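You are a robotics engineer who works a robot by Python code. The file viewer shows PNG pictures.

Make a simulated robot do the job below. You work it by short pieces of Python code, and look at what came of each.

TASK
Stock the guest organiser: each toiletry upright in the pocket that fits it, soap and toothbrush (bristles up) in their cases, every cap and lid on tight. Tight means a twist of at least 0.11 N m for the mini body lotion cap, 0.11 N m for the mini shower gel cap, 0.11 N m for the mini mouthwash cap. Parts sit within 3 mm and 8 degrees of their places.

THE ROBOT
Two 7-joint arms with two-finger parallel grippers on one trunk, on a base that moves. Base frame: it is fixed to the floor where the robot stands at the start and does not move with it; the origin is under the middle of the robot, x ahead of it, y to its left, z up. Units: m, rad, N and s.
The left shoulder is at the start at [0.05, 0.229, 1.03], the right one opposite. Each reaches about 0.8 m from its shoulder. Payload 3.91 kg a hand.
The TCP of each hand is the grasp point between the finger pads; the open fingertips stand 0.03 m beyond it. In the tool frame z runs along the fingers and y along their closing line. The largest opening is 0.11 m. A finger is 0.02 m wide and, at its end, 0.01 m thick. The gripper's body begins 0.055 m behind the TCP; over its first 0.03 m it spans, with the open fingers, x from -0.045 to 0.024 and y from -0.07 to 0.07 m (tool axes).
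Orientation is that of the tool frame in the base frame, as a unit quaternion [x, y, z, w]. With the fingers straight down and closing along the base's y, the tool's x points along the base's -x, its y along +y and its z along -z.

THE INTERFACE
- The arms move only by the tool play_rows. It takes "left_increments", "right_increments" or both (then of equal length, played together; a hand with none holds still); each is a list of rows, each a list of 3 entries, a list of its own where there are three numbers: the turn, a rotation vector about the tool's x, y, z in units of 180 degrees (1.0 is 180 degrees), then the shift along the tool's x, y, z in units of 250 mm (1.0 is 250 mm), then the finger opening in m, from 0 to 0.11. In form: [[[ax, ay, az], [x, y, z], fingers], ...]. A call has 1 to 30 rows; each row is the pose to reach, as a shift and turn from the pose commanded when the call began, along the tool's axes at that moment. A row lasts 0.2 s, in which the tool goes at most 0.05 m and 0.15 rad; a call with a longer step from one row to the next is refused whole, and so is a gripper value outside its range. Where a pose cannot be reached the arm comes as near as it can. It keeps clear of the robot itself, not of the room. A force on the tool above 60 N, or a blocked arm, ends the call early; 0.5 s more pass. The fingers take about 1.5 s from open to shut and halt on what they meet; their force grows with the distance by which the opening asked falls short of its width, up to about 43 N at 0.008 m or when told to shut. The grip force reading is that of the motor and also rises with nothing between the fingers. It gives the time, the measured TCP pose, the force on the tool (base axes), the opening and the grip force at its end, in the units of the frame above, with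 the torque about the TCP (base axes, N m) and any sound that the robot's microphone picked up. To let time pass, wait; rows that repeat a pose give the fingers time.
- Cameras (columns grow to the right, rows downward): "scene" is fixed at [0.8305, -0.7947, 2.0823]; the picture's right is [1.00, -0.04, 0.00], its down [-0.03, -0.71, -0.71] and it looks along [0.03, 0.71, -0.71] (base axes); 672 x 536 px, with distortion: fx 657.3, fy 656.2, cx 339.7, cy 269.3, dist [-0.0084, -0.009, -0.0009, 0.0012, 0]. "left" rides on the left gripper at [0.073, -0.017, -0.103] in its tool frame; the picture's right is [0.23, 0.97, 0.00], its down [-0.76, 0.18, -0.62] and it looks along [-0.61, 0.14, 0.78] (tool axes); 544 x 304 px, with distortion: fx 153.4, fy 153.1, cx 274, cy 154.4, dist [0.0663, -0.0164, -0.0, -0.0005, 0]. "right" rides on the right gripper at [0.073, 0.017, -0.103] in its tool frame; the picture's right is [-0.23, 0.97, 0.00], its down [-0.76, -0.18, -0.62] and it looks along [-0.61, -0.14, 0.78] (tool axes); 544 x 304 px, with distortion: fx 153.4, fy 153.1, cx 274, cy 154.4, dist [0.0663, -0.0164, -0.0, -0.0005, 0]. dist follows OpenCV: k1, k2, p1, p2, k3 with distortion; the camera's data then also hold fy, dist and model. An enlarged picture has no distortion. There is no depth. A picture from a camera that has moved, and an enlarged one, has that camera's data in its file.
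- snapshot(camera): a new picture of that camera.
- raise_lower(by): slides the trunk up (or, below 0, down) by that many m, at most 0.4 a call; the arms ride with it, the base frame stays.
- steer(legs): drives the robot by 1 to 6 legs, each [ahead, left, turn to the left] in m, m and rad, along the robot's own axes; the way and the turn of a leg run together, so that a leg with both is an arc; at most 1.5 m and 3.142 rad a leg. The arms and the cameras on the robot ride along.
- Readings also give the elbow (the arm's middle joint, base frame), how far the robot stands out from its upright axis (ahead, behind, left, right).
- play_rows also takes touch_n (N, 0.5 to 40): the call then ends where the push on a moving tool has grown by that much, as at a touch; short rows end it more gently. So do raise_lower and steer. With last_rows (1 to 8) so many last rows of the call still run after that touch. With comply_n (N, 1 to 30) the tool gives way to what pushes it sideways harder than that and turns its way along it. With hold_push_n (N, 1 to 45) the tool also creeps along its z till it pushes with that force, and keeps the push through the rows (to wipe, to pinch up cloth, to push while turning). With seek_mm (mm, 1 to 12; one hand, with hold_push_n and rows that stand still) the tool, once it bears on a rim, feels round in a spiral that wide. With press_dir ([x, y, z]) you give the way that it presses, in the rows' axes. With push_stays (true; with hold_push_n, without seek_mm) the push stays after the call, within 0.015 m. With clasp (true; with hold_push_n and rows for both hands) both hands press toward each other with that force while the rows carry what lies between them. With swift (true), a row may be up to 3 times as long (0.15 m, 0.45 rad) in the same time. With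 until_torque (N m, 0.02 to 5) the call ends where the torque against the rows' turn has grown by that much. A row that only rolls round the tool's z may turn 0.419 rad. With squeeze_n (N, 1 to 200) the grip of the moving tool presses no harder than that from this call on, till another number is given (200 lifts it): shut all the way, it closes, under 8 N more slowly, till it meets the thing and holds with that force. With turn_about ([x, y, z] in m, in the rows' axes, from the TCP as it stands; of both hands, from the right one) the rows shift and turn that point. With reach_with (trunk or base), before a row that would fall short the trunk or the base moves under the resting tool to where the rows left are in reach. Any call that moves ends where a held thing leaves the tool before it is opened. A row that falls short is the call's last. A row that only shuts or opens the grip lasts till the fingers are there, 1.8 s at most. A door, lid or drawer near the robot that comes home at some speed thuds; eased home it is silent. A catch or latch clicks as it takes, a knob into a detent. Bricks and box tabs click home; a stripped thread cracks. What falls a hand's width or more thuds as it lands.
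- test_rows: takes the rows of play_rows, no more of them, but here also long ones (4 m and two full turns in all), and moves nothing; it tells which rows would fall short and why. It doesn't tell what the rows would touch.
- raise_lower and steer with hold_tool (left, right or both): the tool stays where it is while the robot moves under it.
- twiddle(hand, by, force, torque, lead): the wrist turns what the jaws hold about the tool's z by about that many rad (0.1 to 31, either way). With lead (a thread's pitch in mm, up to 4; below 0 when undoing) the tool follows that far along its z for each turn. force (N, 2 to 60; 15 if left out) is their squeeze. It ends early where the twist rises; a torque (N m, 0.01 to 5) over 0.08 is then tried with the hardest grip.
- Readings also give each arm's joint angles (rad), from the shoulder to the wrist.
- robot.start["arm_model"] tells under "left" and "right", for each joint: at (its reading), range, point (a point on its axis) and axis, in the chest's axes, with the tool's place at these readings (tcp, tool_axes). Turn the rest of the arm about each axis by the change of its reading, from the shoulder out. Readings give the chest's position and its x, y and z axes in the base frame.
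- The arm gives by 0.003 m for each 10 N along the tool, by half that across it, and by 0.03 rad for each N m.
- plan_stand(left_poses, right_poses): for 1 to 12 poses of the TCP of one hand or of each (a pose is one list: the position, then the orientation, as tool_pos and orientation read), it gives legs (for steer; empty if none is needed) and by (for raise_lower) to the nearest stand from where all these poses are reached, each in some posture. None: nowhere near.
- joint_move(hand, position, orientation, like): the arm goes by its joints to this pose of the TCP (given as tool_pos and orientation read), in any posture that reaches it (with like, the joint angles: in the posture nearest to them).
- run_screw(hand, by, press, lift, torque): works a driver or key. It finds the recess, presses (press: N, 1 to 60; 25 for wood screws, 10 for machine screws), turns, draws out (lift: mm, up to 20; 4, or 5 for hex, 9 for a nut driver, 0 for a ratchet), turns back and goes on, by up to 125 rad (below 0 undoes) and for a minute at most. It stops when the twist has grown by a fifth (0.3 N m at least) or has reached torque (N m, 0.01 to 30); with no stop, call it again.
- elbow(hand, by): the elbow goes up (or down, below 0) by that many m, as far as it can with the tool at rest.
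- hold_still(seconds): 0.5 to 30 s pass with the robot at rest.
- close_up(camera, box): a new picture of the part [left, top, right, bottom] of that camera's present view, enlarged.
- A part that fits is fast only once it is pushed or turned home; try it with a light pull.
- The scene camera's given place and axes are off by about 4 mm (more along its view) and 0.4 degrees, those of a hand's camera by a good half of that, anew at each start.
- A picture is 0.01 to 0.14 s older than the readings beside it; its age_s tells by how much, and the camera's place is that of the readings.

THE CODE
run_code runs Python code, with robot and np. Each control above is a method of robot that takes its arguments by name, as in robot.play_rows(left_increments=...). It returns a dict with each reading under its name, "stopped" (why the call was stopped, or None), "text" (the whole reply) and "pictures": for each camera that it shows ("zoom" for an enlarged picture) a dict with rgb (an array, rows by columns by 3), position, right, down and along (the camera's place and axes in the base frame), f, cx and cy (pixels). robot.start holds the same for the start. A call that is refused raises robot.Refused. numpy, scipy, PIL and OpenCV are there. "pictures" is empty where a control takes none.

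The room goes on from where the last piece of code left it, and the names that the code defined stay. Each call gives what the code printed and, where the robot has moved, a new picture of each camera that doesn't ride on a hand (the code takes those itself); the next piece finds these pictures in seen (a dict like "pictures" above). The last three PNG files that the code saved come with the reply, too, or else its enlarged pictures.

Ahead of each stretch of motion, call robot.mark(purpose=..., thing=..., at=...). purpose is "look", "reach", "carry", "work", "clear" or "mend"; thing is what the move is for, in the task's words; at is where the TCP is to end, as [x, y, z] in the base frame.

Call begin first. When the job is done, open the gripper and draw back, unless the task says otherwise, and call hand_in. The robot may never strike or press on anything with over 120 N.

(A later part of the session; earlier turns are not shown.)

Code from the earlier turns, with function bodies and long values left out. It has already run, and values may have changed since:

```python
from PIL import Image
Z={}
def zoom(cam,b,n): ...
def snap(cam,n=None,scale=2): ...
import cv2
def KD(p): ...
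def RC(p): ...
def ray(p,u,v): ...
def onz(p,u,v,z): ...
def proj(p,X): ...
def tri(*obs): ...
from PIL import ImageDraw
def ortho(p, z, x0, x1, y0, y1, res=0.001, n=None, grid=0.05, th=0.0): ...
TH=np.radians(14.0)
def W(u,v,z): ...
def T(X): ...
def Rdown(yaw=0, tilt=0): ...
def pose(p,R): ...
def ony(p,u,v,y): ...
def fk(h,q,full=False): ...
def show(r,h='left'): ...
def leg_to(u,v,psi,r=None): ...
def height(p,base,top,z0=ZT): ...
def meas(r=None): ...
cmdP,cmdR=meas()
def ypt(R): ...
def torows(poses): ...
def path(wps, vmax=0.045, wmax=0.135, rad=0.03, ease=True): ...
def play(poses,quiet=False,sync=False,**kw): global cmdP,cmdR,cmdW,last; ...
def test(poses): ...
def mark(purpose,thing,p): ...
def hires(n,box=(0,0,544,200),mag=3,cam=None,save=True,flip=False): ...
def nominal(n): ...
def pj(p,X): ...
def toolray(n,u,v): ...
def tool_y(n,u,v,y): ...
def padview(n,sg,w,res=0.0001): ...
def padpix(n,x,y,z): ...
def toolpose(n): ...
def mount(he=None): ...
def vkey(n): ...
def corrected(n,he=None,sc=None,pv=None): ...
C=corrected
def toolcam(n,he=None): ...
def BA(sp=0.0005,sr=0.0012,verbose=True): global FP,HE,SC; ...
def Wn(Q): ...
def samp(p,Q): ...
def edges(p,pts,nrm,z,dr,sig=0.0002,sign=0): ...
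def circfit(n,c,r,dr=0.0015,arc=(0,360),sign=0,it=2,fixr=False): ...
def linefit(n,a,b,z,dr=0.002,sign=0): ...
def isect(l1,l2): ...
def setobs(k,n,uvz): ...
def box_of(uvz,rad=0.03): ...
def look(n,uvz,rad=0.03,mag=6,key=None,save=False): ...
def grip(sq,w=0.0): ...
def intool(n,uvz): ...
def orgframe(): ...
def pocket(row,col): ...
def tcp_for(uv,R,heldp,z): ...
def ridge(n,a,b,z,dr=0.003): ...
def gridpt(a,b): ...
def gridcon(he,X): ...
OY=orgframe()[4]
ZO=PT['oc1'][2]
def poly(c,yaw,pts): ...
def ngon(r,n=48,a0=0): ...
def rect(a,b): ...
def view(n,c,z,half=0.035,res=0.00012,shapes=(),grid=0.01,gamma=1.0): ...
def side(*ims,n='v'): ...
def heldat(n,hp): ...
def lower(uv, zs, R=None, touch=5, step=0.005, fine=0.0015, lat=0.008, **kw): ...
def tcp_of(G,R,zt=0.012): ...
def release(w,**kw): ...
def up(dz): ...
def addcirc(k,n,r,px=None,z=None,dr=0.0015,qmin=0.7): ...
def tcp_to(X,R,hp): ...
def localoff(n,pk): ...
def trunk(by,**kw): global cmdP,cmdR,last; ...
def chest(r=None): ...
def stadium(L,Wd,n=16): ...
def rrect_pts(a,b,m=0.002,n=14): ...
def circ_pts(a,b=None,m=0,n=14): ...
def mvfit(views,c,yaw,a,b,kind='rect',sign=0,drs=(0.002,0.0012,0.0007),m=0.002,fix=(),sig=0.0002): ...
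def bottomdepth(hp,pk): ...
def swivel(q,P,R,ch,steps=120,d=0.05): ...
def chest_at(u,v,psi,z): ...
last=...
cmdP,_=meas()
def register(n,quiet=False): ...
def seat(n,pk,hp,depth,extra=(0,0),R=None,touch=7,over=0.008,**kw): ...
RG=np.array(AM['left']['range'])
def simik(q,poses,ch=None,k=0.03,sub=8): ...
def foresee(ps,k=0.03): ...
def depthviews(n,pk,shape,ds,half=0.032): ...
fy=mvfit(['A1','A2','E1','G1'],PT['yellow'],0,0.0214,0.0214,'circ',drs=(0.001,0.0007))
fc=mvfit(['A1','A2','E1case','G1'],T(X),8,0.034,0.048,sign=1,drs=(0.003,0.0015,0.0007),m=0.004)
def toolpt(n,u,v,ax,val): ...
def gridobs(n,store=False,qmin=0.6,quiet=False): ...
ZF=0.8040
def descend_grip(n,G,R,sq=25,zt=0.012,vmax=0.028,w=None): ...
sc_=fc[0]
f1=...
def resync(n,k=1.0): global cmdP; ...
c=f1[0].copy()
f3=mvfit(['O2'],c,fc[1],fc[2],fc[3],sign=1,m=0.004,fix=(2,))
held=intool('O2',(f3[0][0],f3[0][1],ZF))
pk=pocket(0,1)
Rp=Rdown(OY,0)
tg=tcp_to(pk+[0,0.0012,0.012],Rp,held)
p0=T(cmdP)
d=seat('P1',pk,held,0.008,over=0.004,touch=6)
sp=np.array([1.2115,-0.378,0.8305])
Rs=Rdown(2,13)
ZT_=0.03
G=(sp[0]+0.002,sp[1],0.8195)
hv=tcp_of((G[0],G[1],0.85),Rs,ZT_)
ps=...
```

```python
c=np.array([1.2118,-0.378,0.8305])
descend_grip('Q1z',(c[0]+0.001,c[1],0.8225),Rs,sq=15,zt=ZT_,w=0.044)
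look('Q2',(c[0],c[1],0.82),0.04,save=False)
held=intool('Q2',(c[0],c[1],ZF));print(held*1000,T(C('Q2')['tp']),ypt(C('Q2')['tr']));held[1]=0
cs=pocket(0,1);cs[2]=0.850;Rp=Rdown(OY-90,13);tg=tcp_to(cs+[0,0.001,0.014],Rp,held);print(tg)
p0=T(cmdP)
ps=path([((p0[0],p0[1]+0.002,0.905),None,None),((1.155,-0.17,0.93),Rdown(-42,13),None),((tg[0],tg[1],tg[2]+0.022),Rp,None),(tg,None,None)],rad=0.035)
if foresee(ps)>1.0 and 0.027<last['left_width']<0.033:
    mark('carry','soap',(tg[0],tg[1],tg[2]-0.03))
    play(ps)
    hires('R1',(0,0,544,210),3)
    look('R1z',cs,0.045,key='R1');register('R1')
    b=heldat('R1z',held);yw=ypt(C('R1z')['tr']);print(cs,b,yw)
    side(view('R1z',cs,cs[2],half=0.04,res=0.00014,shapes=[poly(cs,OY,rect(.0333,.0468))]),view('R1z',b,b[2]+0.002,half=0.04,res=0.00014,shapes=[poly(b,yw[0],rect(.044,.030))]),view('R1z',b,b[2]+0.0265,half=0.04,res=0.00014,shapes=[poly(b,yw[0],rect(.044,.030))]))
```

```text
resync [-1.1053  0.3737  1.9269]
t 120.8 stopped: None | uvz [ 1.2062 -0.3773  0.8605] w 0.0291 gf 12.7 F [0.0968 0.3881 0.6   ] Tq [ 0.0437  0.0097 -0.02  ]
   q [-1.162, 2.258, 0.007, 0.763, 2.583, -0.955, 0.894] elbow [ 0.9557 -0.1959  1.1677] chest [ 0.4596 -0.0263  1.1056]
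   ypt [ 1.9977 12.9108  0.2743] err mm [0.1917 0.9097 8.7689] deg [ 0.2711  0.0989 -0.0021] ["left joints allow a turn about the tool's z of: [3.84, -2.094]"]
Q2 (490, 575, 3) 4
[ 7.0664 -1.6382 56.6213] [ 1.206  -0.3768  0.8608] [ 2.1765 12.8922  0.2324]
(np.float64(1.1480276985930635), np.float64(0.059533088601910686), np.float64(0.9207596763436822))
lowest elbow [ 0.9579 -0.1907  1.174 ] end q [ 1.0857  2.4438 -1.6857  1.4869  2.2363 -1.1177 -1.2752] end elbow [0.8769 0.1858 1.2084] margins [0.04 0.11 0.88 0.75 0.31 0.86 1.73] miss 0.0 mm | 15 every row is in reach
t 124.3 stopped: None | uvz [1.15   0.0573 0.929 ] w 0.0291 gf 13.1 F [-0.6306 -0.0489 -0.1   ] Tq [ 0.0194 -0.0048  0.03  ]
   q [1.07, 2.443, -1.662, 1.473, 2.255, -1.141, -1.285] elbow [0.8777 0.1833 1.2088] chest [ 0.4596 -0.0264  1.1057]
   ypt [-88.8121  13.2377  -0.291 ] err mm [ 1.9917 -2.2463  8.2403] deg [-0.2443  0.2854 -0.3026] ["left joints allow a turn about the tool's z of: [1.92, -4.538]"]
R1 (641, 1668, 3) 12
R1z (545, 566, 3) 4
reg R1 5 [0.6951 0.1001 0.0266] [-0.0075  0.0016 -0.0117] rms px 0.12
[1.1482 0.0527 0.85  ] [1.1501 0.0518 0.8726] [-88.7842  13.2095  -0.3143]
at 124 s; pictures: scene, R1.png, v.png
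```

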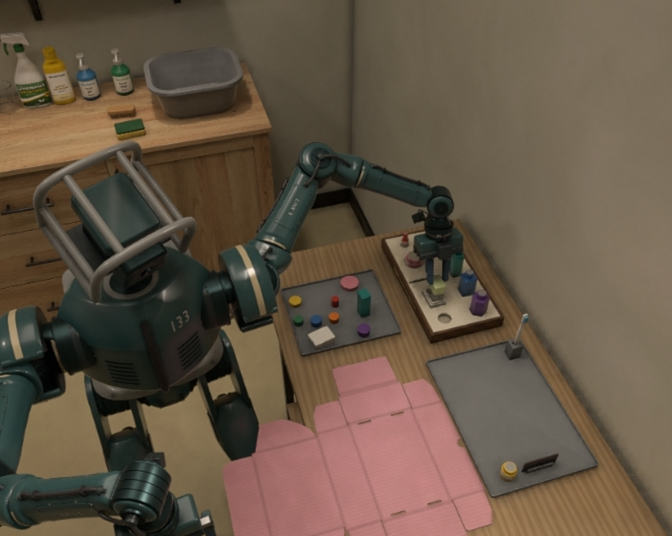

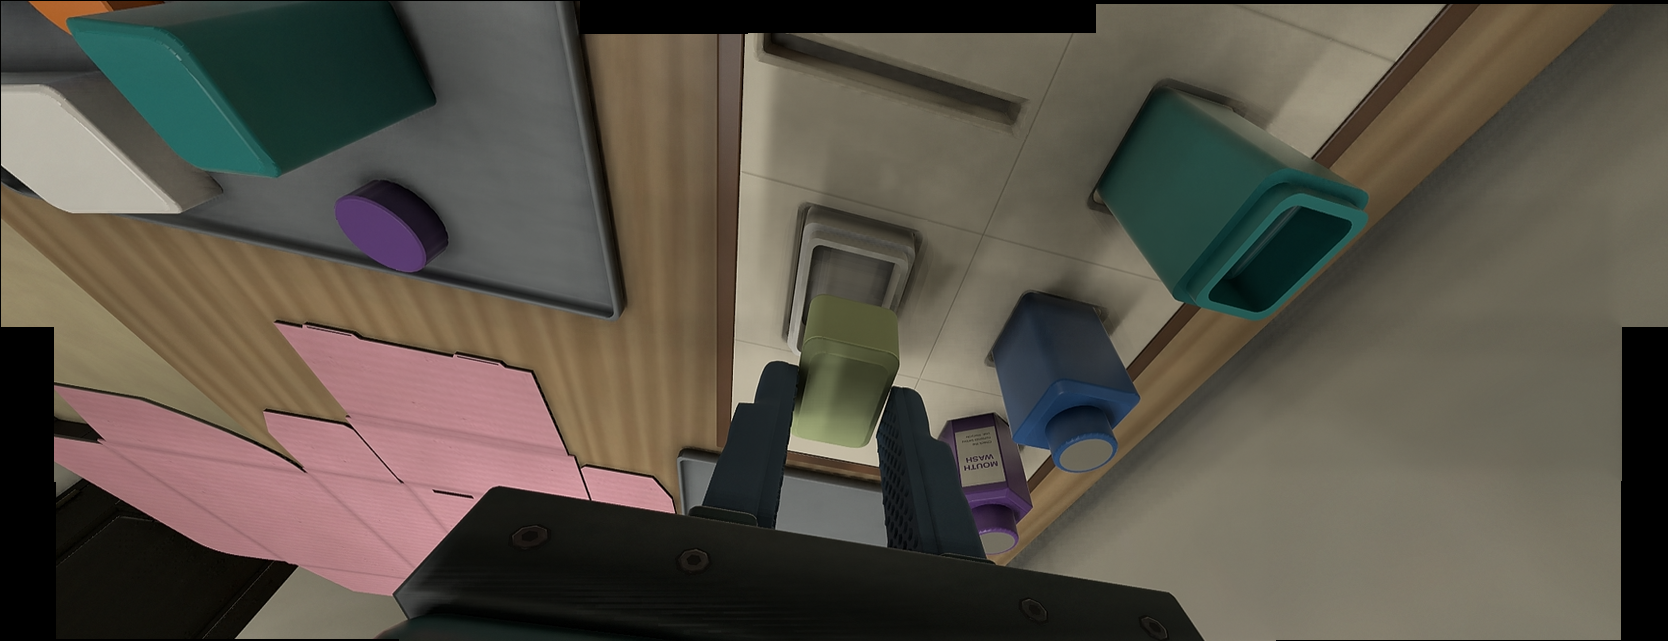

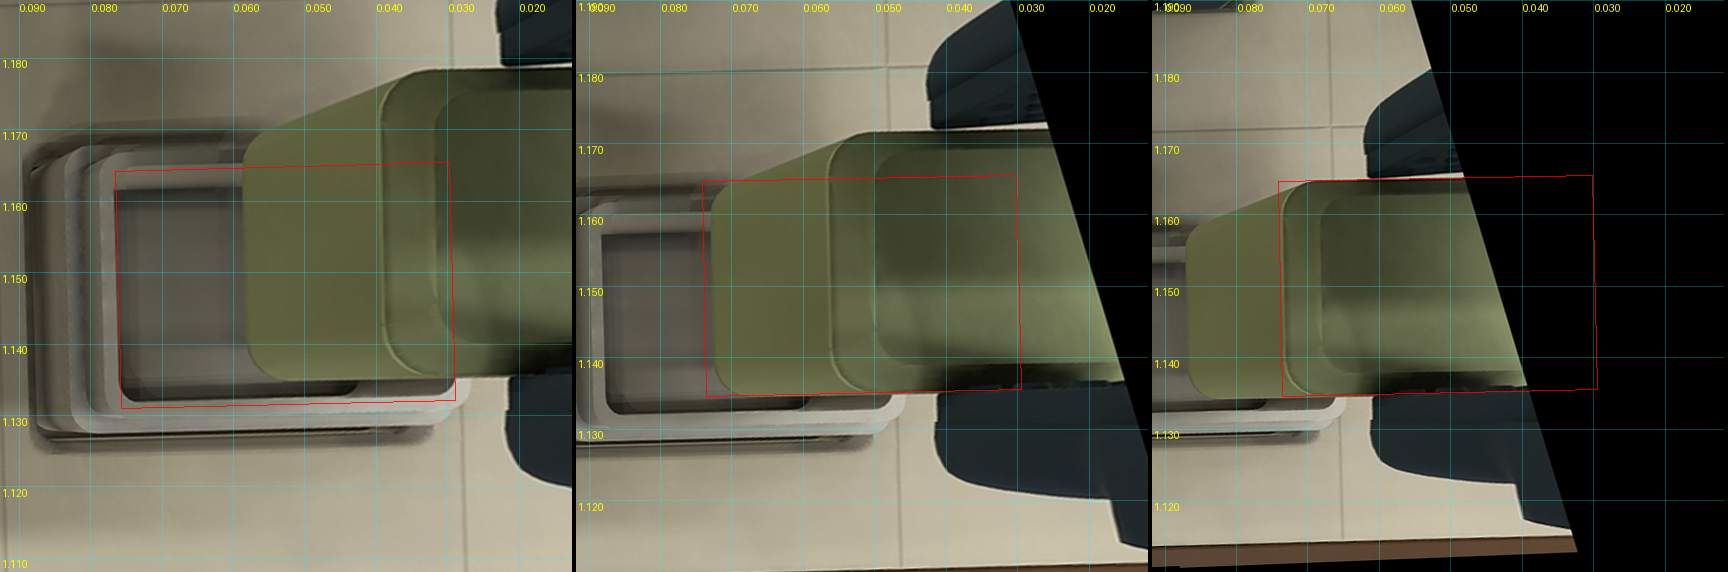

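```python
d=seat('R1',cs,held,0.0205,extra=(0.0010,0.0008),over=0.003,touch=3.5)
look('R2',cs,0.045,save=True)
```

```text
reg R1 5 [0.6935 0.1088 0.0252] [-0.0087  0.0018 -0.0142] rms px 0.13
off [-0.0378  0.0148] corr [-0.9515  1.6613] gap 22.58961837905482 expect z 0.8862369330649895
elbow [0.8862 0.186  1.1923]
stopped bottom at [1.1475 0.0541 0.8302] depth 19.8 F [0.1454 0.1699 0.4   ] w 0.0291
R2 (546, 652, 3) 4
at 128 s; pictures: scene, R2.png
```

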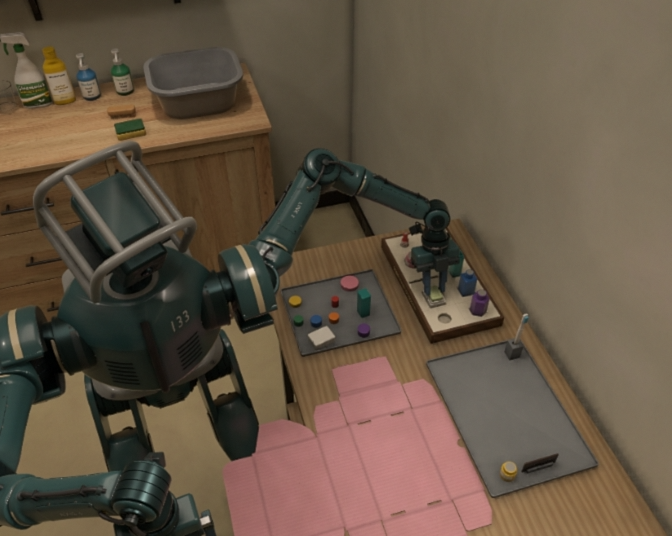

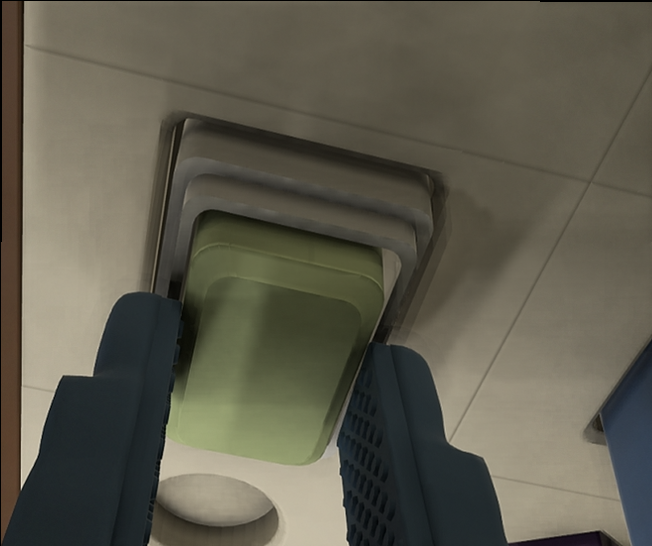

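```python
def vplane(n,c,ang,half=0.02,z0=0.80,z1=0.965,res=0.0002,gamma=0.8):
    p=C(n);d=np.array([np.cos(np.radians(ang)),np.sin(np.radians(ang))]);s=np.arange(-half,half,res);zs=np.arange(z1,z0,-res)
    S,Zz=np.meshgrid(s,zs);Q=np.stack([c[0]+S*d[0],c[1]+S*d[1],Zz],2);im=(255*(samp(p,Q).clip(0,255)/255)**gamma).astype('u1')
    I=Image.fromarray(im);dr=ImageDraw.Draw(I,'RGBA')
    for z in np.arange(np.ceil(z0*100)/100,z1,0.01): y=(z1-z)/res;dr.line([(0,y),(I.width,y)],fill=(0,255,255,70));dr.text((1,y),'%.2f'%z,fill=(255,255,0,255))
    for x in np.arange(-0.01,0.011,0.01): xx=(x+half)/res;dr.line([(xx,0),(xx,I.height)],fill=(0,255,255,70))
    dr.text((40,2),n+' %d'%ang,fill=(255,255,255,255));return np.array(I)
br=np.array([1.2765,-0.1495])
side(vplane('E1brush',br,0),vplane('E1brush',br,90),vplane('t1',br,0),vplane('t1',br,90),vplane('C1',br,90),vplane('J1',br,0),vplane('J1',br,90),vplane('I1',br,0))
Image.fromarray(Z['E1brush']['rgb']).save('v2.png')
ortho(C('caps'),0.82,0.76,1.02,-0.02,0.25,0.0004,'o3',0.02,TH)
yl=fy[0];Ry=Rdown(-35,12);ZT_=0.026
G=(yl[0],yl[1],0.823);hv=tcp_of((G[0],G[1],0.858),Ry,ZT_)
ps=path([(up(0.04),None,None),((1.14,-0.15,0.925),Rdown(-62,12),0.046),((hv[0],hv[1],0.91),Ry,0.048),(hv,None,None)],rad=0.04)
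foresee(ps+[(W(*tcp_of(G,Ry,ZT_)),Ry,0.05)])
Rc=Rdown(1,24)
for wp in[(1.14,-0.15,0.925),(1.18,-0.2,0.90)]:
    pc=path([(up(0.04),None,None),(wp,Rdown(-42,18),0.046),((1.19,-0.432,0.90),Rc,0.048),((1.187,-0.432,0.85),None,None)],rad=0.04);foresee(pc)
```

```text
lowest elbow [ 0.9989 -0.0129  1.1535] end q [-1.0514  2.1881  0.2511  1.0935  2.2063 -0.84    0.6053] end elbow [ 0.965  -0.1742  1.1801] margins [0.1  0.13 0.85 0.82 0.63 0.81 1.72] miss 0.0 mm | 15 every row is in reach
lowest elbow [ 0.9342 -0.2313  1.1605] end q [-1.2403  2.3886  0.0483  0.8072  2.3741 -0.8161  1.1726] end elbow [ 0.9342 -0.2313  1.1605] margins [-0.09  0.12  0.85  0.71  0.49  0.9   1.72] miss 0.0 mm | 16 left hand would fall short: row 15, 16 (row 15: joint 1 at its end (1 is at the shoulder); short by 0.009 m and 0.0 rad; another posture of the arm reaches the last pose; with reach_with the robot looks for a place from which the rows are in reach)
lowest elbow [ 1.     -0.0188  1.1499] end q [-1.2405  2.3859  0.055   0.8072  2.3657 -0.8181  1.1754] end elbow [ 0.9347 -0.2308  1.1603] margins [-0.09  0.13  0.86  0.77  0.5   0.9   1.72] miss 0.1 mm | 15 left hand would fall short: row 14, 15 (row 14: joint 1 at its end (1 is at the shoulder); short by 0.009 m and 0.0 rad; another posture of the arm reaches the last pose; with reach_with the robot looks for a place from which the rows are in reach)
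at 128 s; pictures: scene, v.png, v2.png, o3.png
```

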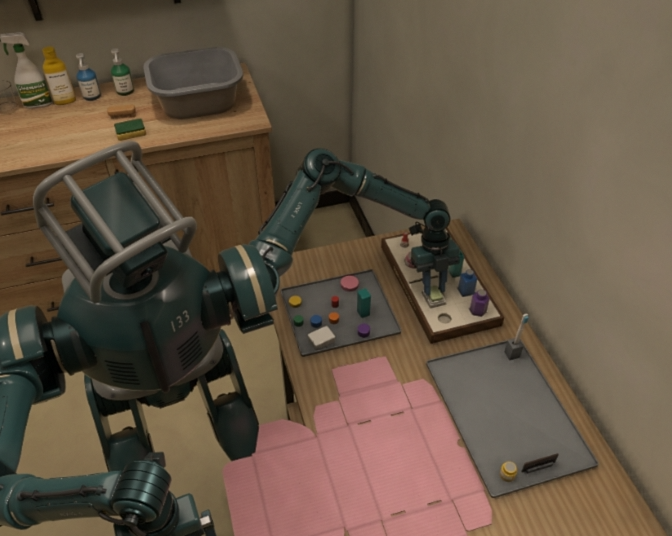

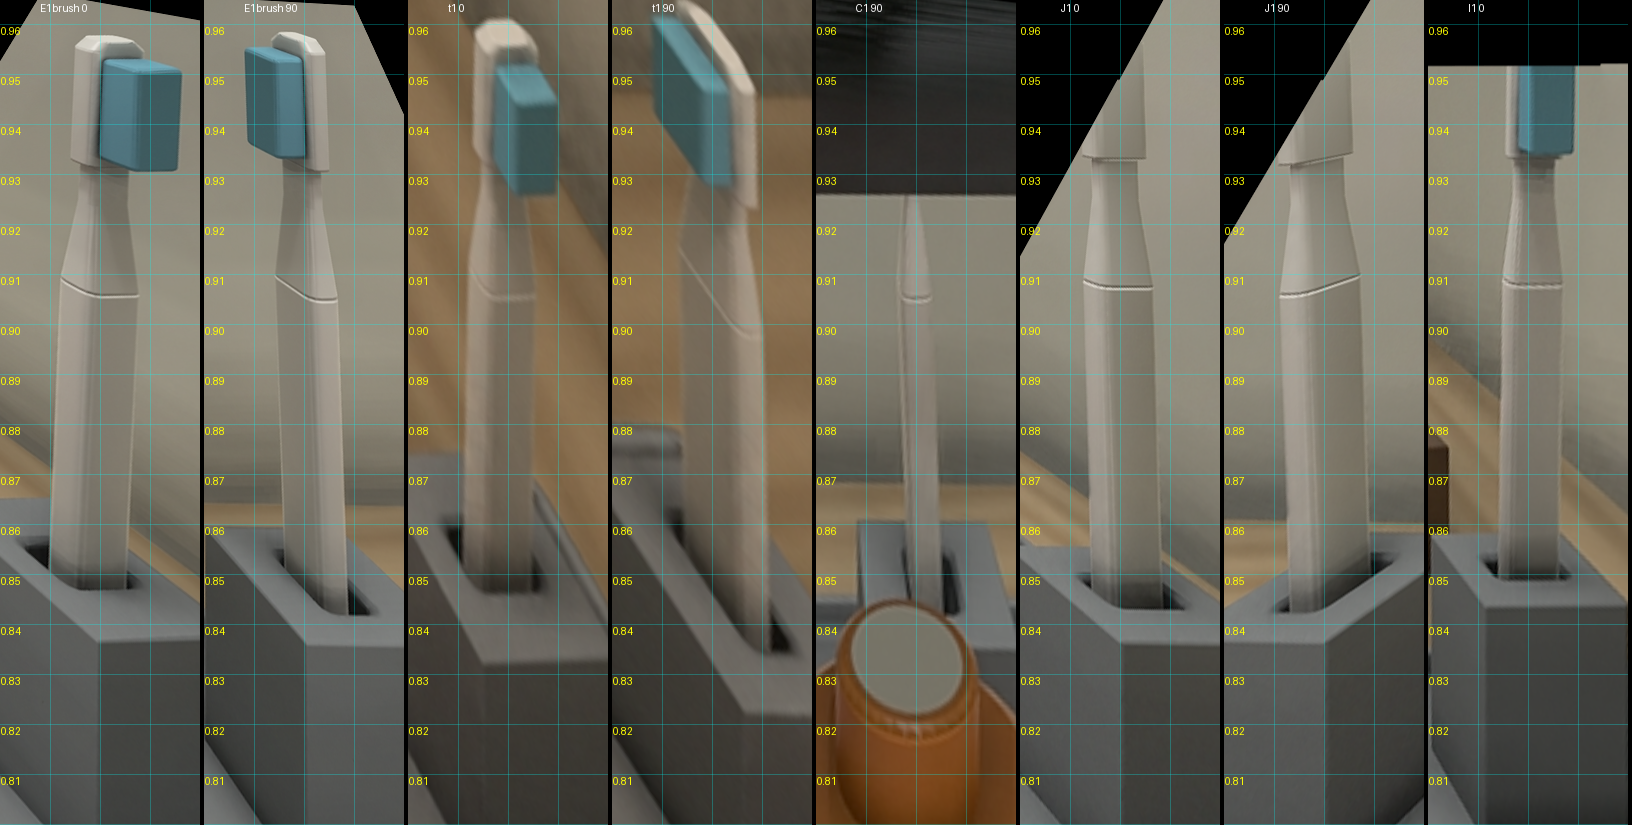

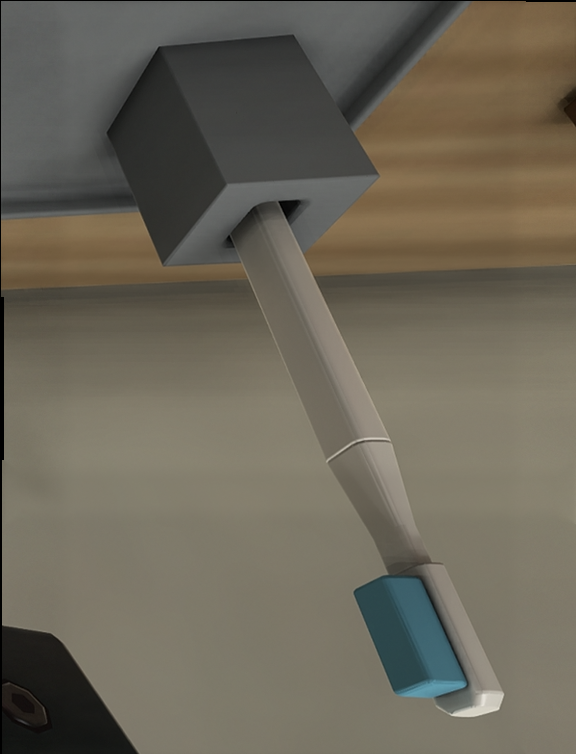

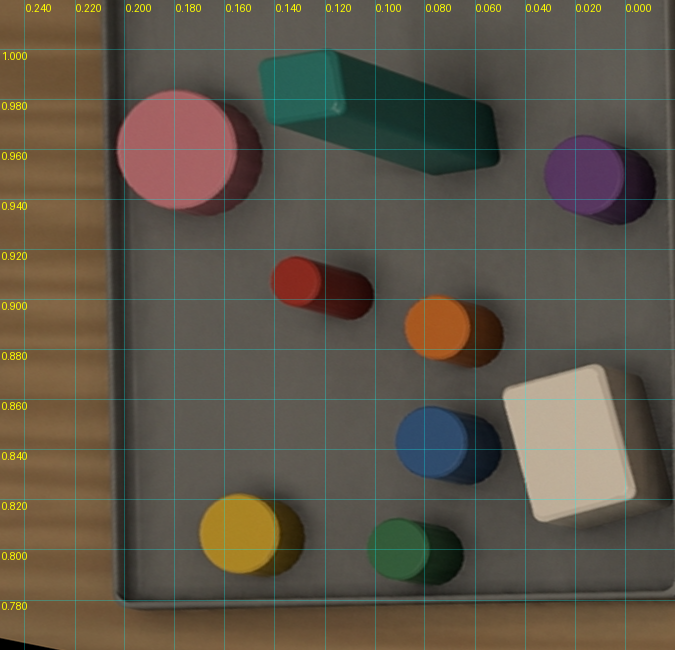

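```python
mark('clear','soap',up(0.04))
release(0.042,quiet=True)
ps=path([(up(0.04),None,None),((1.14,-0.15,0.925),Rdown(-62,12),0.046),((hv[0],hv[1],0.91),Ry,0.048),(hv,None,None)],rad=0.04)
mark('reach','yellow jar',tcp_of(G,Ry,ZT_))
play(ps)
hires('S1',(0,0,544,210),3)
look('S1z',(G[0],G[1],0.83),0.03,key='S1',save=True)
c,r,q=circfit('S1z',yl,0.01075,0.0012);print(yl,c,r,q)
side(view('S1z',c,0.830,half=0.025,shapes=[poly(c,0,ngon(0.0158))]),view('S1z',c,ZF+0.001,half=0.025,shapes=[poly(c,0,ngon(0.0158))]))
```

```text
t 131.8 stopped: None | uvz [ 1.1228 -0.4282  0.8816] w 0.0472 gf 0.0 F [-0.1215  0.3395 -0.4   ] Tq [-0.0097  0.0024 -0.01  ]
   q [-0.976, 2.136, 0.339, 1.108, 2.077, -0.969, 0.644] elbow [ 0.9708 -0.1538  1.1855] chest [ 0.4602 -0.0261  1.1041]
   ypt [-35.0425  11.6015   0.4046] err mm [ 0.9449  0.1551 -1.8318] deg [ 0.5602  0.0944 -0.0411] ["left joints allow a turn about the tool's z of: [3.665, -2.618]"]
S1 (641, 1668, 3) 12
S1z (378, 539, 3) 2
[ 1.1262 -0.4315  0.8404] [ 1.1262 -0.4317  0.8404] 0.010620948335324324 1.0
at 132 s; pictures: scene, S1.png, S1z.png, v.png
```

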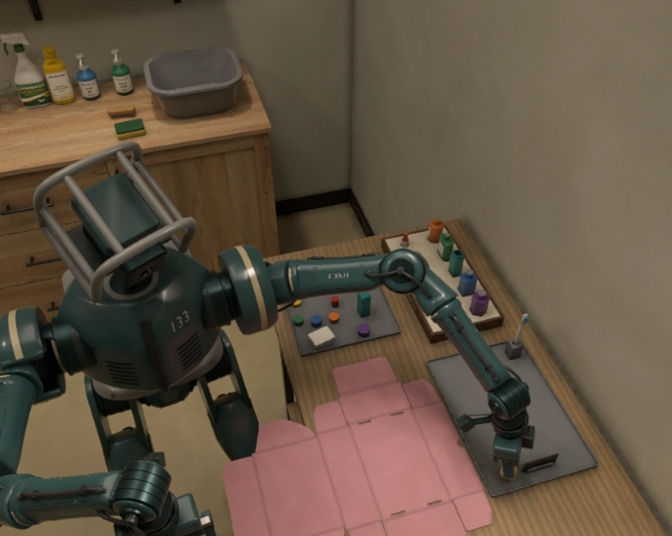

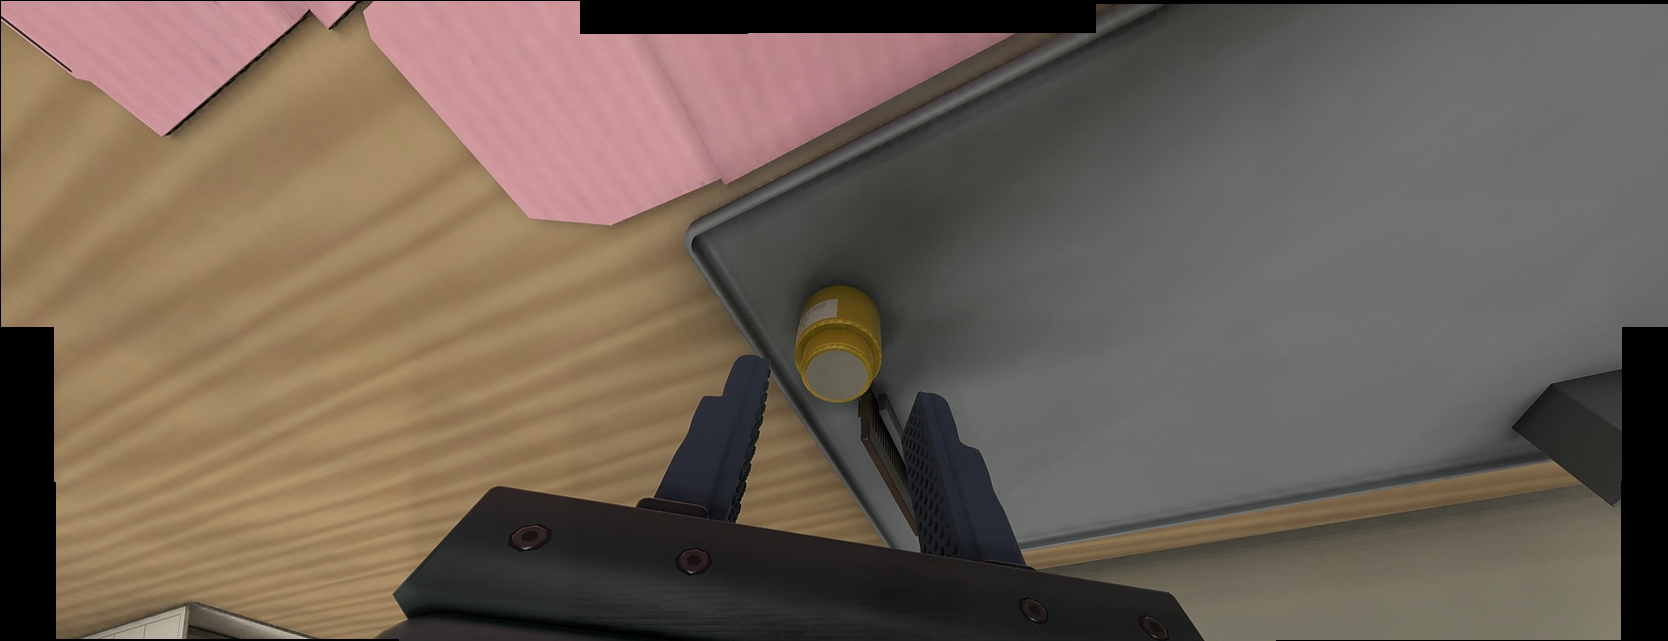

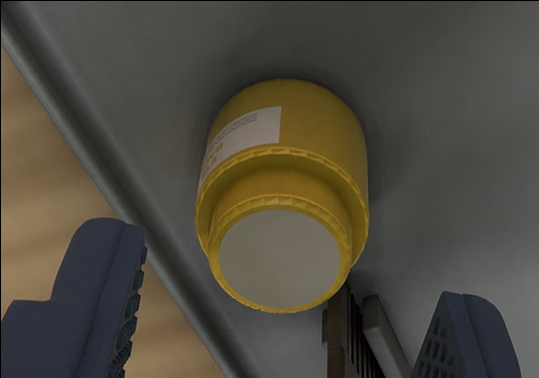

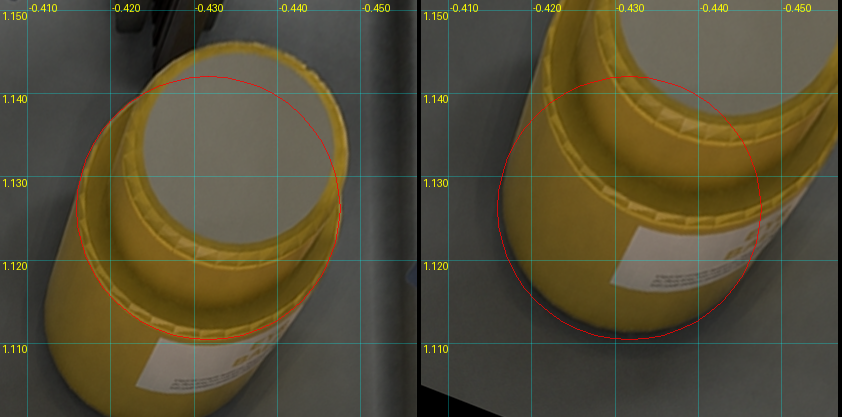

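```python
descend_grip('S1z',(c[0],c[1],0.8235),Ry,sq=18,zt=ZT_,w=0.044)
look('S2',(c[0],c[1],0.83),0.03,save=False)
c2,r2,q2=circfit('S2',c,0.0107,0.0012);print(c2,r2,q2)
held=intool('S2',(c2[0],c2[1],ZF));print(held*1000,intool('S2',(c[0],c[1],ZF))*1000)
pk=pocket(0,0);Rp=Rdown(-35,12);tg=tcp_to(pk+[0,0.001,0.012],Rp,held);print(tg)
p0=T(cmdP)
ps=path([((p0[0],p0[1]+0.002,0.905),None,None),((tg[0],tg[1],tg[2]+0.025),Rp,None),(tg,None,None)],rad=0.035)
if foresee(ps)>1.0 and 0.028<last['left_width']<0.033 and q2>0.6:
    mark('carry','yellow jar',(tg[0],tg[1],tg[2]-0.024))
    play(ps)
    hires('T1',(0,0,544,210),3)
    look('T1z',pk,0.035,key='T1');register('T1')
    wd=last['left_width']+0.0005
    b=heldat('T1z',held);yw=ypt(C('T1z')['tr']);print(pk,b,yw)
    side(view('T1z',pk,ZO,half=0.028,shapes=[poly(pk,OY,ngon(0.0165)),poly(pk,OY,ngon(0.0185))]),view('T1z',b,b[2]+0.001,half=0.028,shapes=[poly(b,0,ngon(wd/2))]))
```

```text
resync [ 0.7389  0.9693 -1.4838]
t 134.3 stopped: None | uvz [ 1.122  -0.4282  0.8485] w 0.0305 gf 16.5 F [ 0.3639 -0.1938  0.5   ] Tq [0.017  0.0267 0.01  ]
   q [-1.075, 2.14, 0.361, 1.094, 2.087, -0.892, 0.649] elbow [ 0.971  -0.1673  1.1689] chest [ 0.4603 -0.0261  1.1041]
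   ypt [-34.9461  11.9815   0.2311] err mm [ 0.2709  0.4289 -0.4318] deg [ 0.2    -0.1172  0.0539] ["left joints allow a turn about the tool's z of: [3.665, -2.618]"]
S2 (373, 540, 3) 2
[ 1.1261 -0.4311  0.8404] 0.010572448507612313 1.0
[ 3.9194 -0.2716 44.3275] [ 3.4522 -0.7097 44.4249]
(np.float64(1.1457644140673853), np.float64(-0.012876007160352615), np.float64(0.89174314816302))
lowest elbow [ 0.9949 -0.0336  1.1809] end q [ 0.8042  2.3659 -1.6127  1.7425  2.0881 -0.7272  0.0077] end elbow [0.9015 0.1388 1.2473] margins [0.16 0.17 0.95 0.74 0.76 0.91 2.28] miss 0.0 mm | 13 every row is in reach
t 137.4 stopped: None | uvz [ 1.145  -0.0117  0.8916] w 0.0305 gf 16.1 F [ 0.2669 -0.1696  0.5   ] Tq [-0.0145 -0.017  -0.04  ]
   q [0.744, 2.365, -1.609, 1.747, 2.14, -0.686, -0.019] elbow [0.9009 0.1293 1.2569] chest [ 0.4596 -0.0271  1.104 ]
   ypt [-35.0582  11.9791   0.2428] err mm [-0.7946  1.1339 -0.1431] deg [ 0.2109 -0.1222 -0.0581] ["left joints allow a turn about the tool's z of: [3.142, -3.491]"]
T1 (641, 1668, 3) 12
T1z (433, 539, 3) 2
reg T1 6 [-0.2985 -0.9448  1.3188] [ 0.029  -0.0128  0.0041] rms px 0.20
[ 1.15   -0.0172  0.8356] [ 1.149  -0.0153  0.8481] [-34.9687  11.9843   0.3243]
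at 137 s; pictures: scene, T1.png, v.png
```

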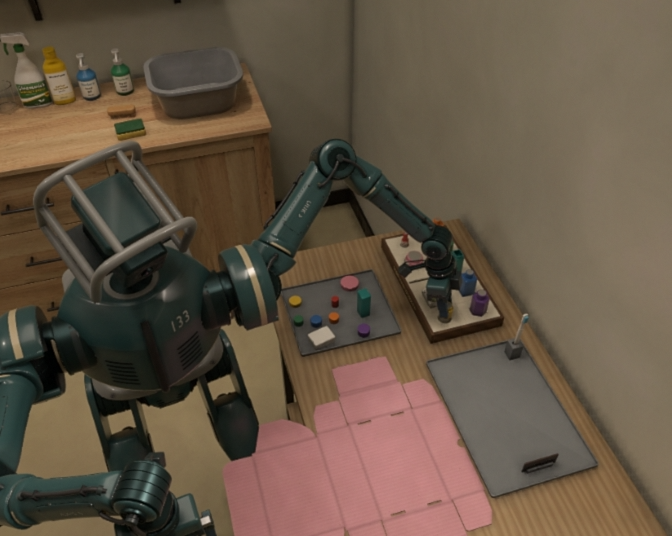

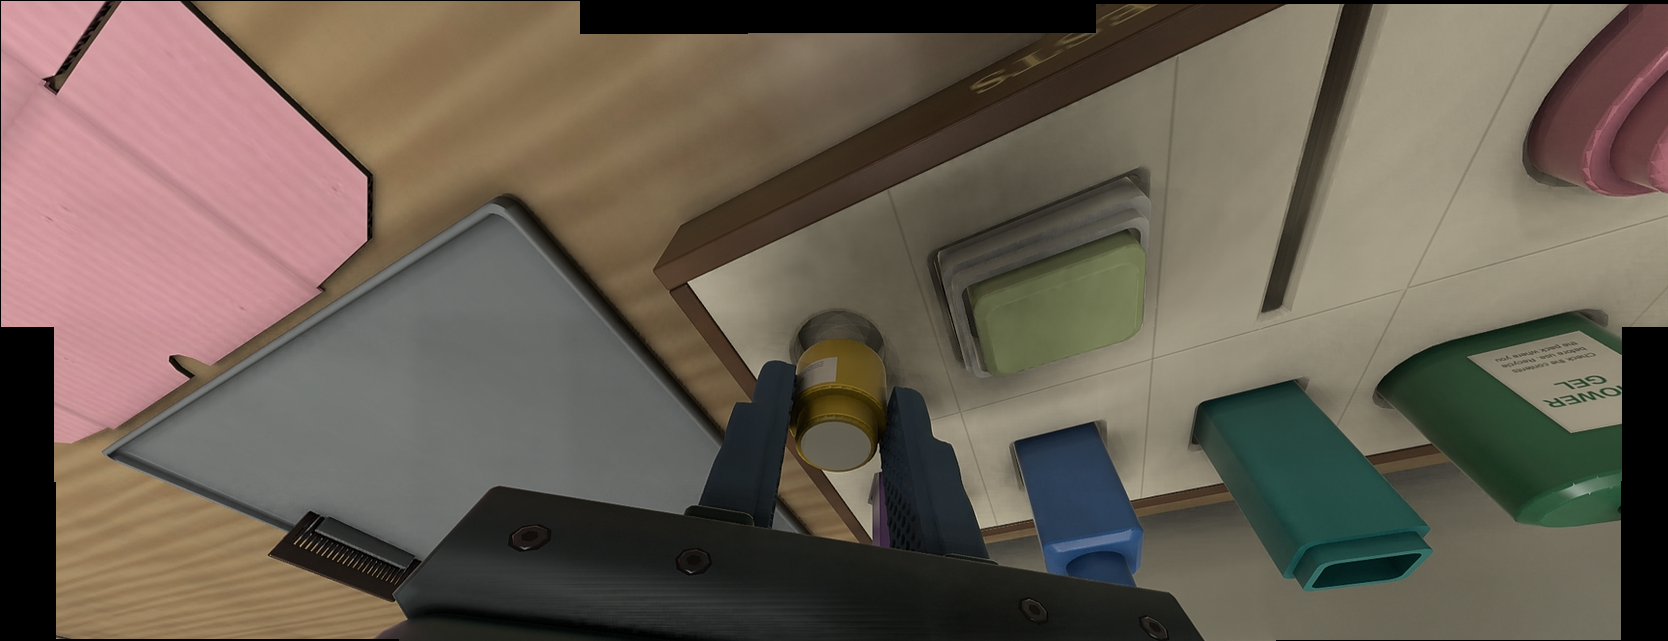

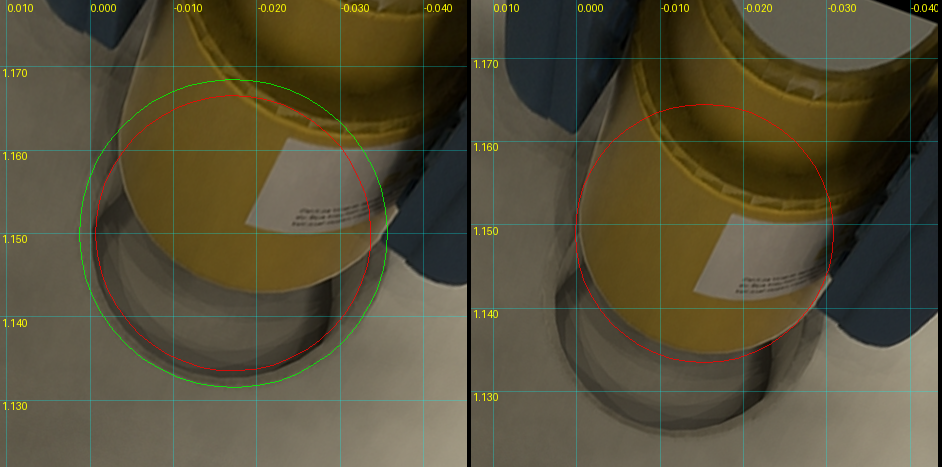

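```python
d=seat('T1',pk,held,0.012,extra=(-0.0003,0.0002),over=0.004,touch=6)
cb=np.array([1.1975,-0.4324,0.8385])
for tilt in(16,19,22,26):
  for wp in[(1.16,-0.18,0.915),(1.10,-0.2,0.95)]:
    Rc=Rdown(1,tilt);g_=tcp_of((cb[0],cb[1],0.8225),Rc,0.03)
    pc=path([(up(0.045),None,None),(wp,Rdown(-17,(12+tilt)/2),0.04),((g_[0],g_[1],0.905),Rc,0.03),(g_,None,None)],rad=0.04);print(tilt,wp);foresee(pc)
```

```text
reg T1 6 [-0.306  -0.9431  1.3372] [ 0.0256 -0.0084 -0.001 ] rms px 0.20
off [-0.0409 -0.007 ] corr [ 0.7187 -1.6773] gap 12.541885484499083 expect z 0.8677456257879148
elbow [0.9115 0.1253 1.2512]
stopped bottom at [ 1.1499 -0.0167  0.8338] depth 1.7 F [-1.1885  0.1933  0.7   ] w 0.0305
16 (1.16, -0.18, 0.915)
lowest elbow [ 0.9361 -0.2347  1.1368] end q [-1.3371  2.3795  0.079   0.5997  2.6361 -0.9775  0.9353] end elbow [ 0.9361 -0.2347  1.1368] margins [-0.19  0.18  0.98  0.56  0.23  0.94  1.88] miss 0.1 mm | 13 left hand would fall short: row 11, 12, 13 (row 11: joint 1 at its end (1 is at the shoulder); short by 0.005 m and 0.0 rad; another posture of the arm reaches the last pose; with reach_with the robot looks for a place from which the rows are in reach)
16 (1.1, -0.2, 0.95)
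lowest elbow [ 0.9357 -0.2352  1.137 ] end q [-1.3368  2.3822  0.0698  0.5997  2.6468 -0.9761  0.9322] end elbow [ 0.9357 -0.2352  1.137 ] margins [-0.18  0.16  0.98  0.56  0.22  0.96  1.86] miss 0.0 mm | 14 left hand would fall short: row 12, 13, 14 (row 12: joint 1 at its end (1 is at the shoulder); short by 0.004 m and 0.0 rad; another posture of the arm reaches the last pose; with reach_with the robot looks for a place from which the rows are in reach)
19 (1.16, -0.18, 0.915)
lowest elbow [ 0.9357 -0.2329  1.1484] end q [-1.2852  2.3814  0.0625  0.6968  2.5373 -0.9054  1.0219] end elbow [ 0.9357 -0.2329  1.1484] margins [-0.13  0.18  0.98  0.66  0.33  0.98  1.83] miss 0.1 mm | 13 left hand would fall short: row 12, 13 (row 12: joint 1 at its end (1 is at the shoulder); short by 0.024 m and 0.0 rad; another posture of the arm reaches the last pose; with reach_with the robot looks for a place from which the rows are in reach)
19 (1.1, -0.2, 0.95)
lowest elbow [ 0.9352 -0.2335  1.1486] end q [-1.2849  2.3842  0.0544  0.6968  2.5471 -0.9038  1.0189] end elbow [ 0.9352 -0.2335  1.1486] margins [-0.13  0.15  0.98  0.6   0.32  1.03  1.81] miss 0.0 mm | 14 left hand would fall short: row 13, 14 (row 13: joint 1 at its end (1 is at the shoulder); short by 0.025 m and 0.0 rad; another posture of the arm reaches the last pose; with reach_with the robot looks for a place from which the rows are in reach)
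22 (1.16, -0.18, 0.915)
lowest elbow [ 0.935  -0.2316  1.1569] end q [-1.2471  2.3841  0.0531  0.7763  2.4319 -0.8478  1.1166] end elbow [ 0.935  -0.2316  1.1569] margins [-0.1   0.18  0.98  0.74  0.43  1.02  1.76] miss 0.0 mm | 13 left hand would fall short: row 12, 13 (row 12: joint 1 at its end (1 is at the shoulder); short by 0.014 m and 0.0 rad; another posture of the arm reaches the last pose; with reach_with the robot looks for a place from which the rows are in reach)
22 (1.1, -0.2, 0.95)
lowest elbow [ 0.9345 -0.2322  1.1572] end q [-1.2469  2.3872  0.0454  0.7763  2.4416 -0.8457  1.1134] end elbow [ 0.9345 -0.2322  1.1572] margins [-0.09  0.15  0.98  0.59  0.42  1.08  1.75] miss 0.0 mm | 14 left hand would fall short: row 13, 14 (row 13: joint 1 at its end (1 is at the shoulder); short by 0.015 m and 0.0 rad; another posture of the arm reaches the last pose; with reach_with the robot looks for a place from which the rows are in reach)
26 (1.16, -0.18, 0.915)
lowest elbow [ 0.9339 -0.2305  1.1651] end q [-1.2115  2.3884  0.0479  0.8642  2.2812 -0.79    1.2547] end elbow [ 0.9339 -0.2305  1.1651] margins [-0.06  0.18  0.98  0.73  0.58  1.08  1.67] miss 0.0 mm | 13 left hand would fall short: row 12, 13 (row 12: joint 1 at its end (1 is at the shoulder); short by 0.004 m and 0.0 rad; another posture of the arm reaches the last pose; with reach_with the robot looks for a place from which the rows are in reach)
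26 (1.1, -0.2, 0.95)
lowest elbow [ 0.9332 -0.2313  1.1654] end q [-1.2112  2.3927  0.0381  0.8642  2.2938 -0.7866  1.2505] end elbow [ 0.9332 -0.2313  1.1654] margins [-0.06  0.15  0.98  0.57  0.57  1.13  1.67] miss 0.0 mm | 14 left hand would fall short: row 13, 14 (row 13: joint 1 at its end (1 is at the shoulder); short by 0.005 m and 0.0 rad; another posture of the arm reaches the last pose; with reach_with the robot looks for a place from which the rows are in reach)
at 139 s; pictures: scene
```

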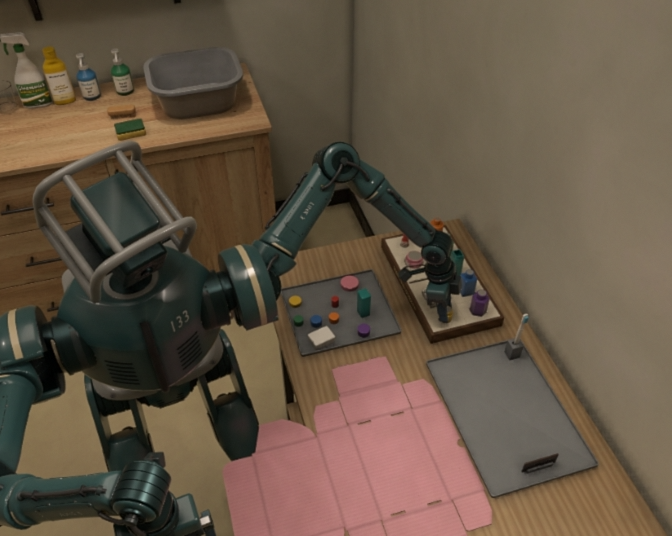

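```python
hires('T2',(0,0,544,210),3,save=False);look('T2z',pk,0.03,key='T2',save=True);register('T2')
b=heldat('T2z',held);print(pk,b,ypt(C('T2z')['tr']))
ct,r_,q_=circfit('T2z',b+[0,0,0.0364],0.0106,0.0012);print('top',ct,r_,q_)
side(view('T2z',pk,ZO,half=0.028,shapes=[poly(pk,OY,ngon(0.0163)),poly(pk,OY,ngon(0.0183)),poly(b,0,ngon(wd/2))],gamma=0.7,res=0.0001))
```

```text
T2 (641, 1668, 3) 12
T2z (373, 540, 3) 2
reg T2 5 [ 0.0134 -0.3658  0.5924] [ 0.0211 -0.0264 -0.0759] rms px 0.20
[ 1.15   -0.0172  0.8356] [ 1.1497 -0.0172  0.8339] [-34.9757  11.9862   0.2699]
top [ 1.1487 -0.0168  0.8703] 0.009690009442929753 0.7361111111111112
at 139 s; pictures: T2z.png, v.png
```

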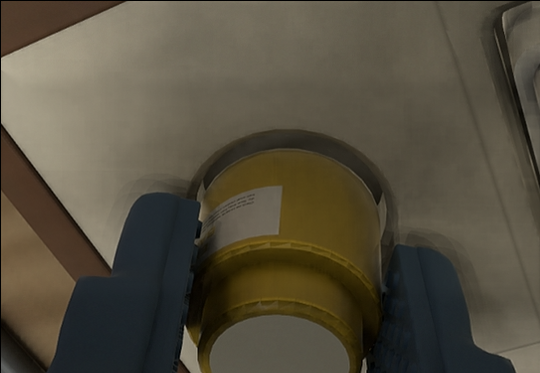

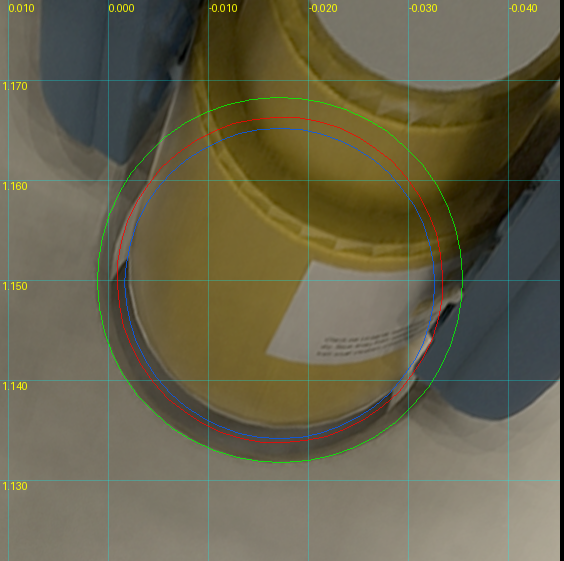

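```python
def toolview(n,hp,axis,half=0.028,res=0.0001,r=None):
    # plane through hp, square to the held thing's upright axis (tool axes)
    p=toolcam(n);e2=np.array([0,1.,0]);e1=np.cross(e2,axis);s=np.arange(-half,half,res);A,B=np.meshgrid(s,s,indexing='ij')
    Q=hp+A[...,None]*e1+B[...,None]*e2;uv=pj(p,Q.reshape(-1,3)).astype('f4')
    im=cv2.remap(p['rgb'],uv[:,0].reshape(A.shape),uv[:,1].reshape(A.shape),cv2.INTER_LINEAR);im=(255*(im/255.)**0.7).astype('u1')
    if r: cv2.circle(im,(int(half/res),)*2,int(r/res),(255,0,0),1)
    return im
ax=C('S2')['tr'].inv().apply([0,0,1.])
side(*[toolview(n,held+0.0364*ax,ax,r=0.0106,res=0.00012) for n in('S2','T1z','T2z')])
```

```text
at 139 s; pictures: v.png
```

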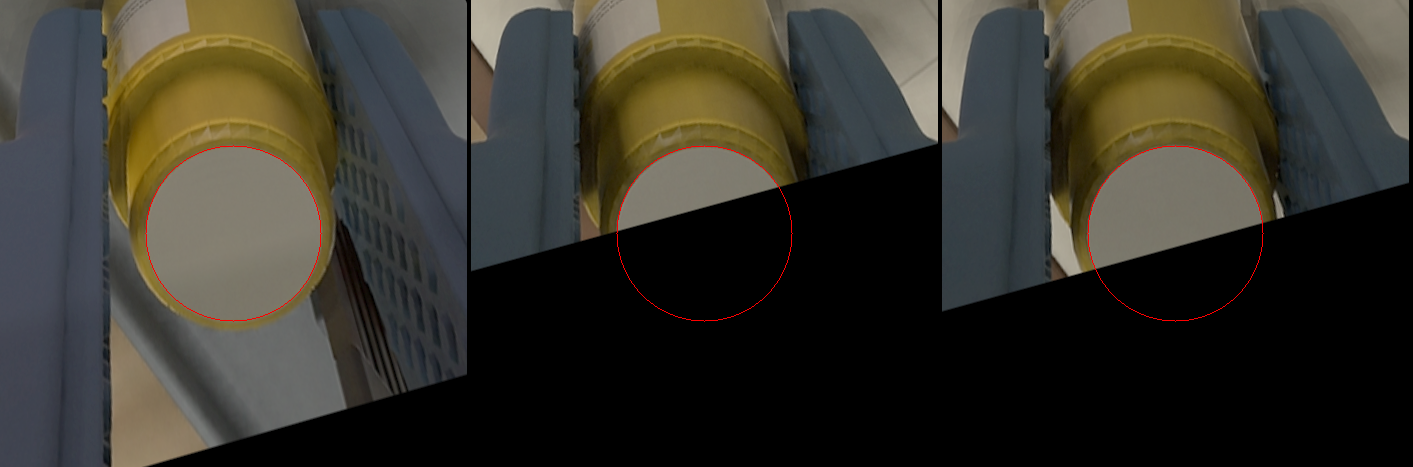

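```python
p0=T(cmdP)
lower(p0[:2]+np.array([-0.0011,0.0005]),(0.872,0.862),touch=7,lat=0.002,step=0.003,quiet=True)
d=bottomdepth(held,pk)
Rc=Rdown(1,22);g_=tcp_of((cb[0],cb[1],0.8225),Rc,0.03)
def pcomb(): return path([(up(0.045),None,None),((1.16,-0.18,0.915),Rdown(-17,17),0.04),((g_[0],g_[1],0.905),Rc,0.03),(g_,None,None)],rad=0.04)
o=swivel(last['left_joint angles'],*meas(),chest(),14,0.05)
for q_,e_ in o[::3]:
    oo=simik(q_,pcomb());Q=np.array([x[0] for x in oo]);print(e_,q_,'->',oo[-1][0],np.round(np.minimum(Q-RG[:,0],RG[:,1]-Q).min(0),2))
for dz in(-0.04,-0.07):
    ch=(chest()[0]+[0,0,dz],chest()[1]);oo=simik(last['left_joint angles'],[(cmdP,cmdR,0)]*2+pcomb(),ch);Q=np.array([x[0] for x in oo]);print(dz,oo[-1][0],np.round(np.minimum(Q-RG[:,0],RG[:,1]-Q).min(0),2))
```

```text
stopped bottom at [ 1.1488 -0.0174  0.8239] depth 11.6 F [0.3395 0.1215 0.8   ] w 0.0305
[0.9122 0.1249 1.2458] [ 0.7536  2.3186 -1.6572  1.7376  2.1174 -0.6332 -0.0039] -> [-1.2469  2.3839  0.0535  0.7764  2.4312 -0.848   1.1168] [-0.09  0.18  0.96  0.74  0.43  1.01  1.76]
[0.915  0.1118 1.2561] [ 0.6688  2.314  -1.6455  1.7376  2.2138 -0.584  -0.0622] -> [-1.2466  2.3878  0.0437  0.7764  2.4435 -0.8454  1.1127] [-0.09  0.18  0.97  0.74  0.42  1.08  1.82]
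[0.9176 0.099  1.2646] [ 0.5902  2.3103 -1.6342  1.7376  2.3141 -0.5418 -0.1279] -> [-1.2464  2.3934  0.0296  0.7764  2.4613 -0.8418  1.1067] [-0.09  0.17  0.97  0.74  0.4   1.11  1.88]
[0.9199 0.0868 1.2715] [ 0.5177  2.3075 -1.6234  1.7376  2.4174 -0.5065 -0.1998] -> [-1.2462  2.3993  0.0146  0.7764  2.4804 -0.838   1.1003] [-0.09  0.16  0.98  0.74  0.36  1.13  1.9 ]
[0.9221 0.0751 1.2772] [ 0.4507  2.3054 -1.6132  1.7376  2.523  -0.4776 -0.2767] -> [-1.2462  2.4017  0.0088  0.7764  2.4879 -0.8365  1.0977] [-0.09  0.12  0.98  0.74  0.24  1.14  1.9 ]
-0.04 [-1.1301  2.3654  0.0621  0.8163  2.3513 -0.9182  1.1285] [0.02 0.13 0.99 0.75 0.51 0.96 1.82]
-0.07 [-1.0642  2.3103  0.1874  0.8273  2.1785 -1.0161  1.1623] [0.09 0.09 1.06 0.76 0.68 0.87 1.82]
at 142 s; pictures: scene
```

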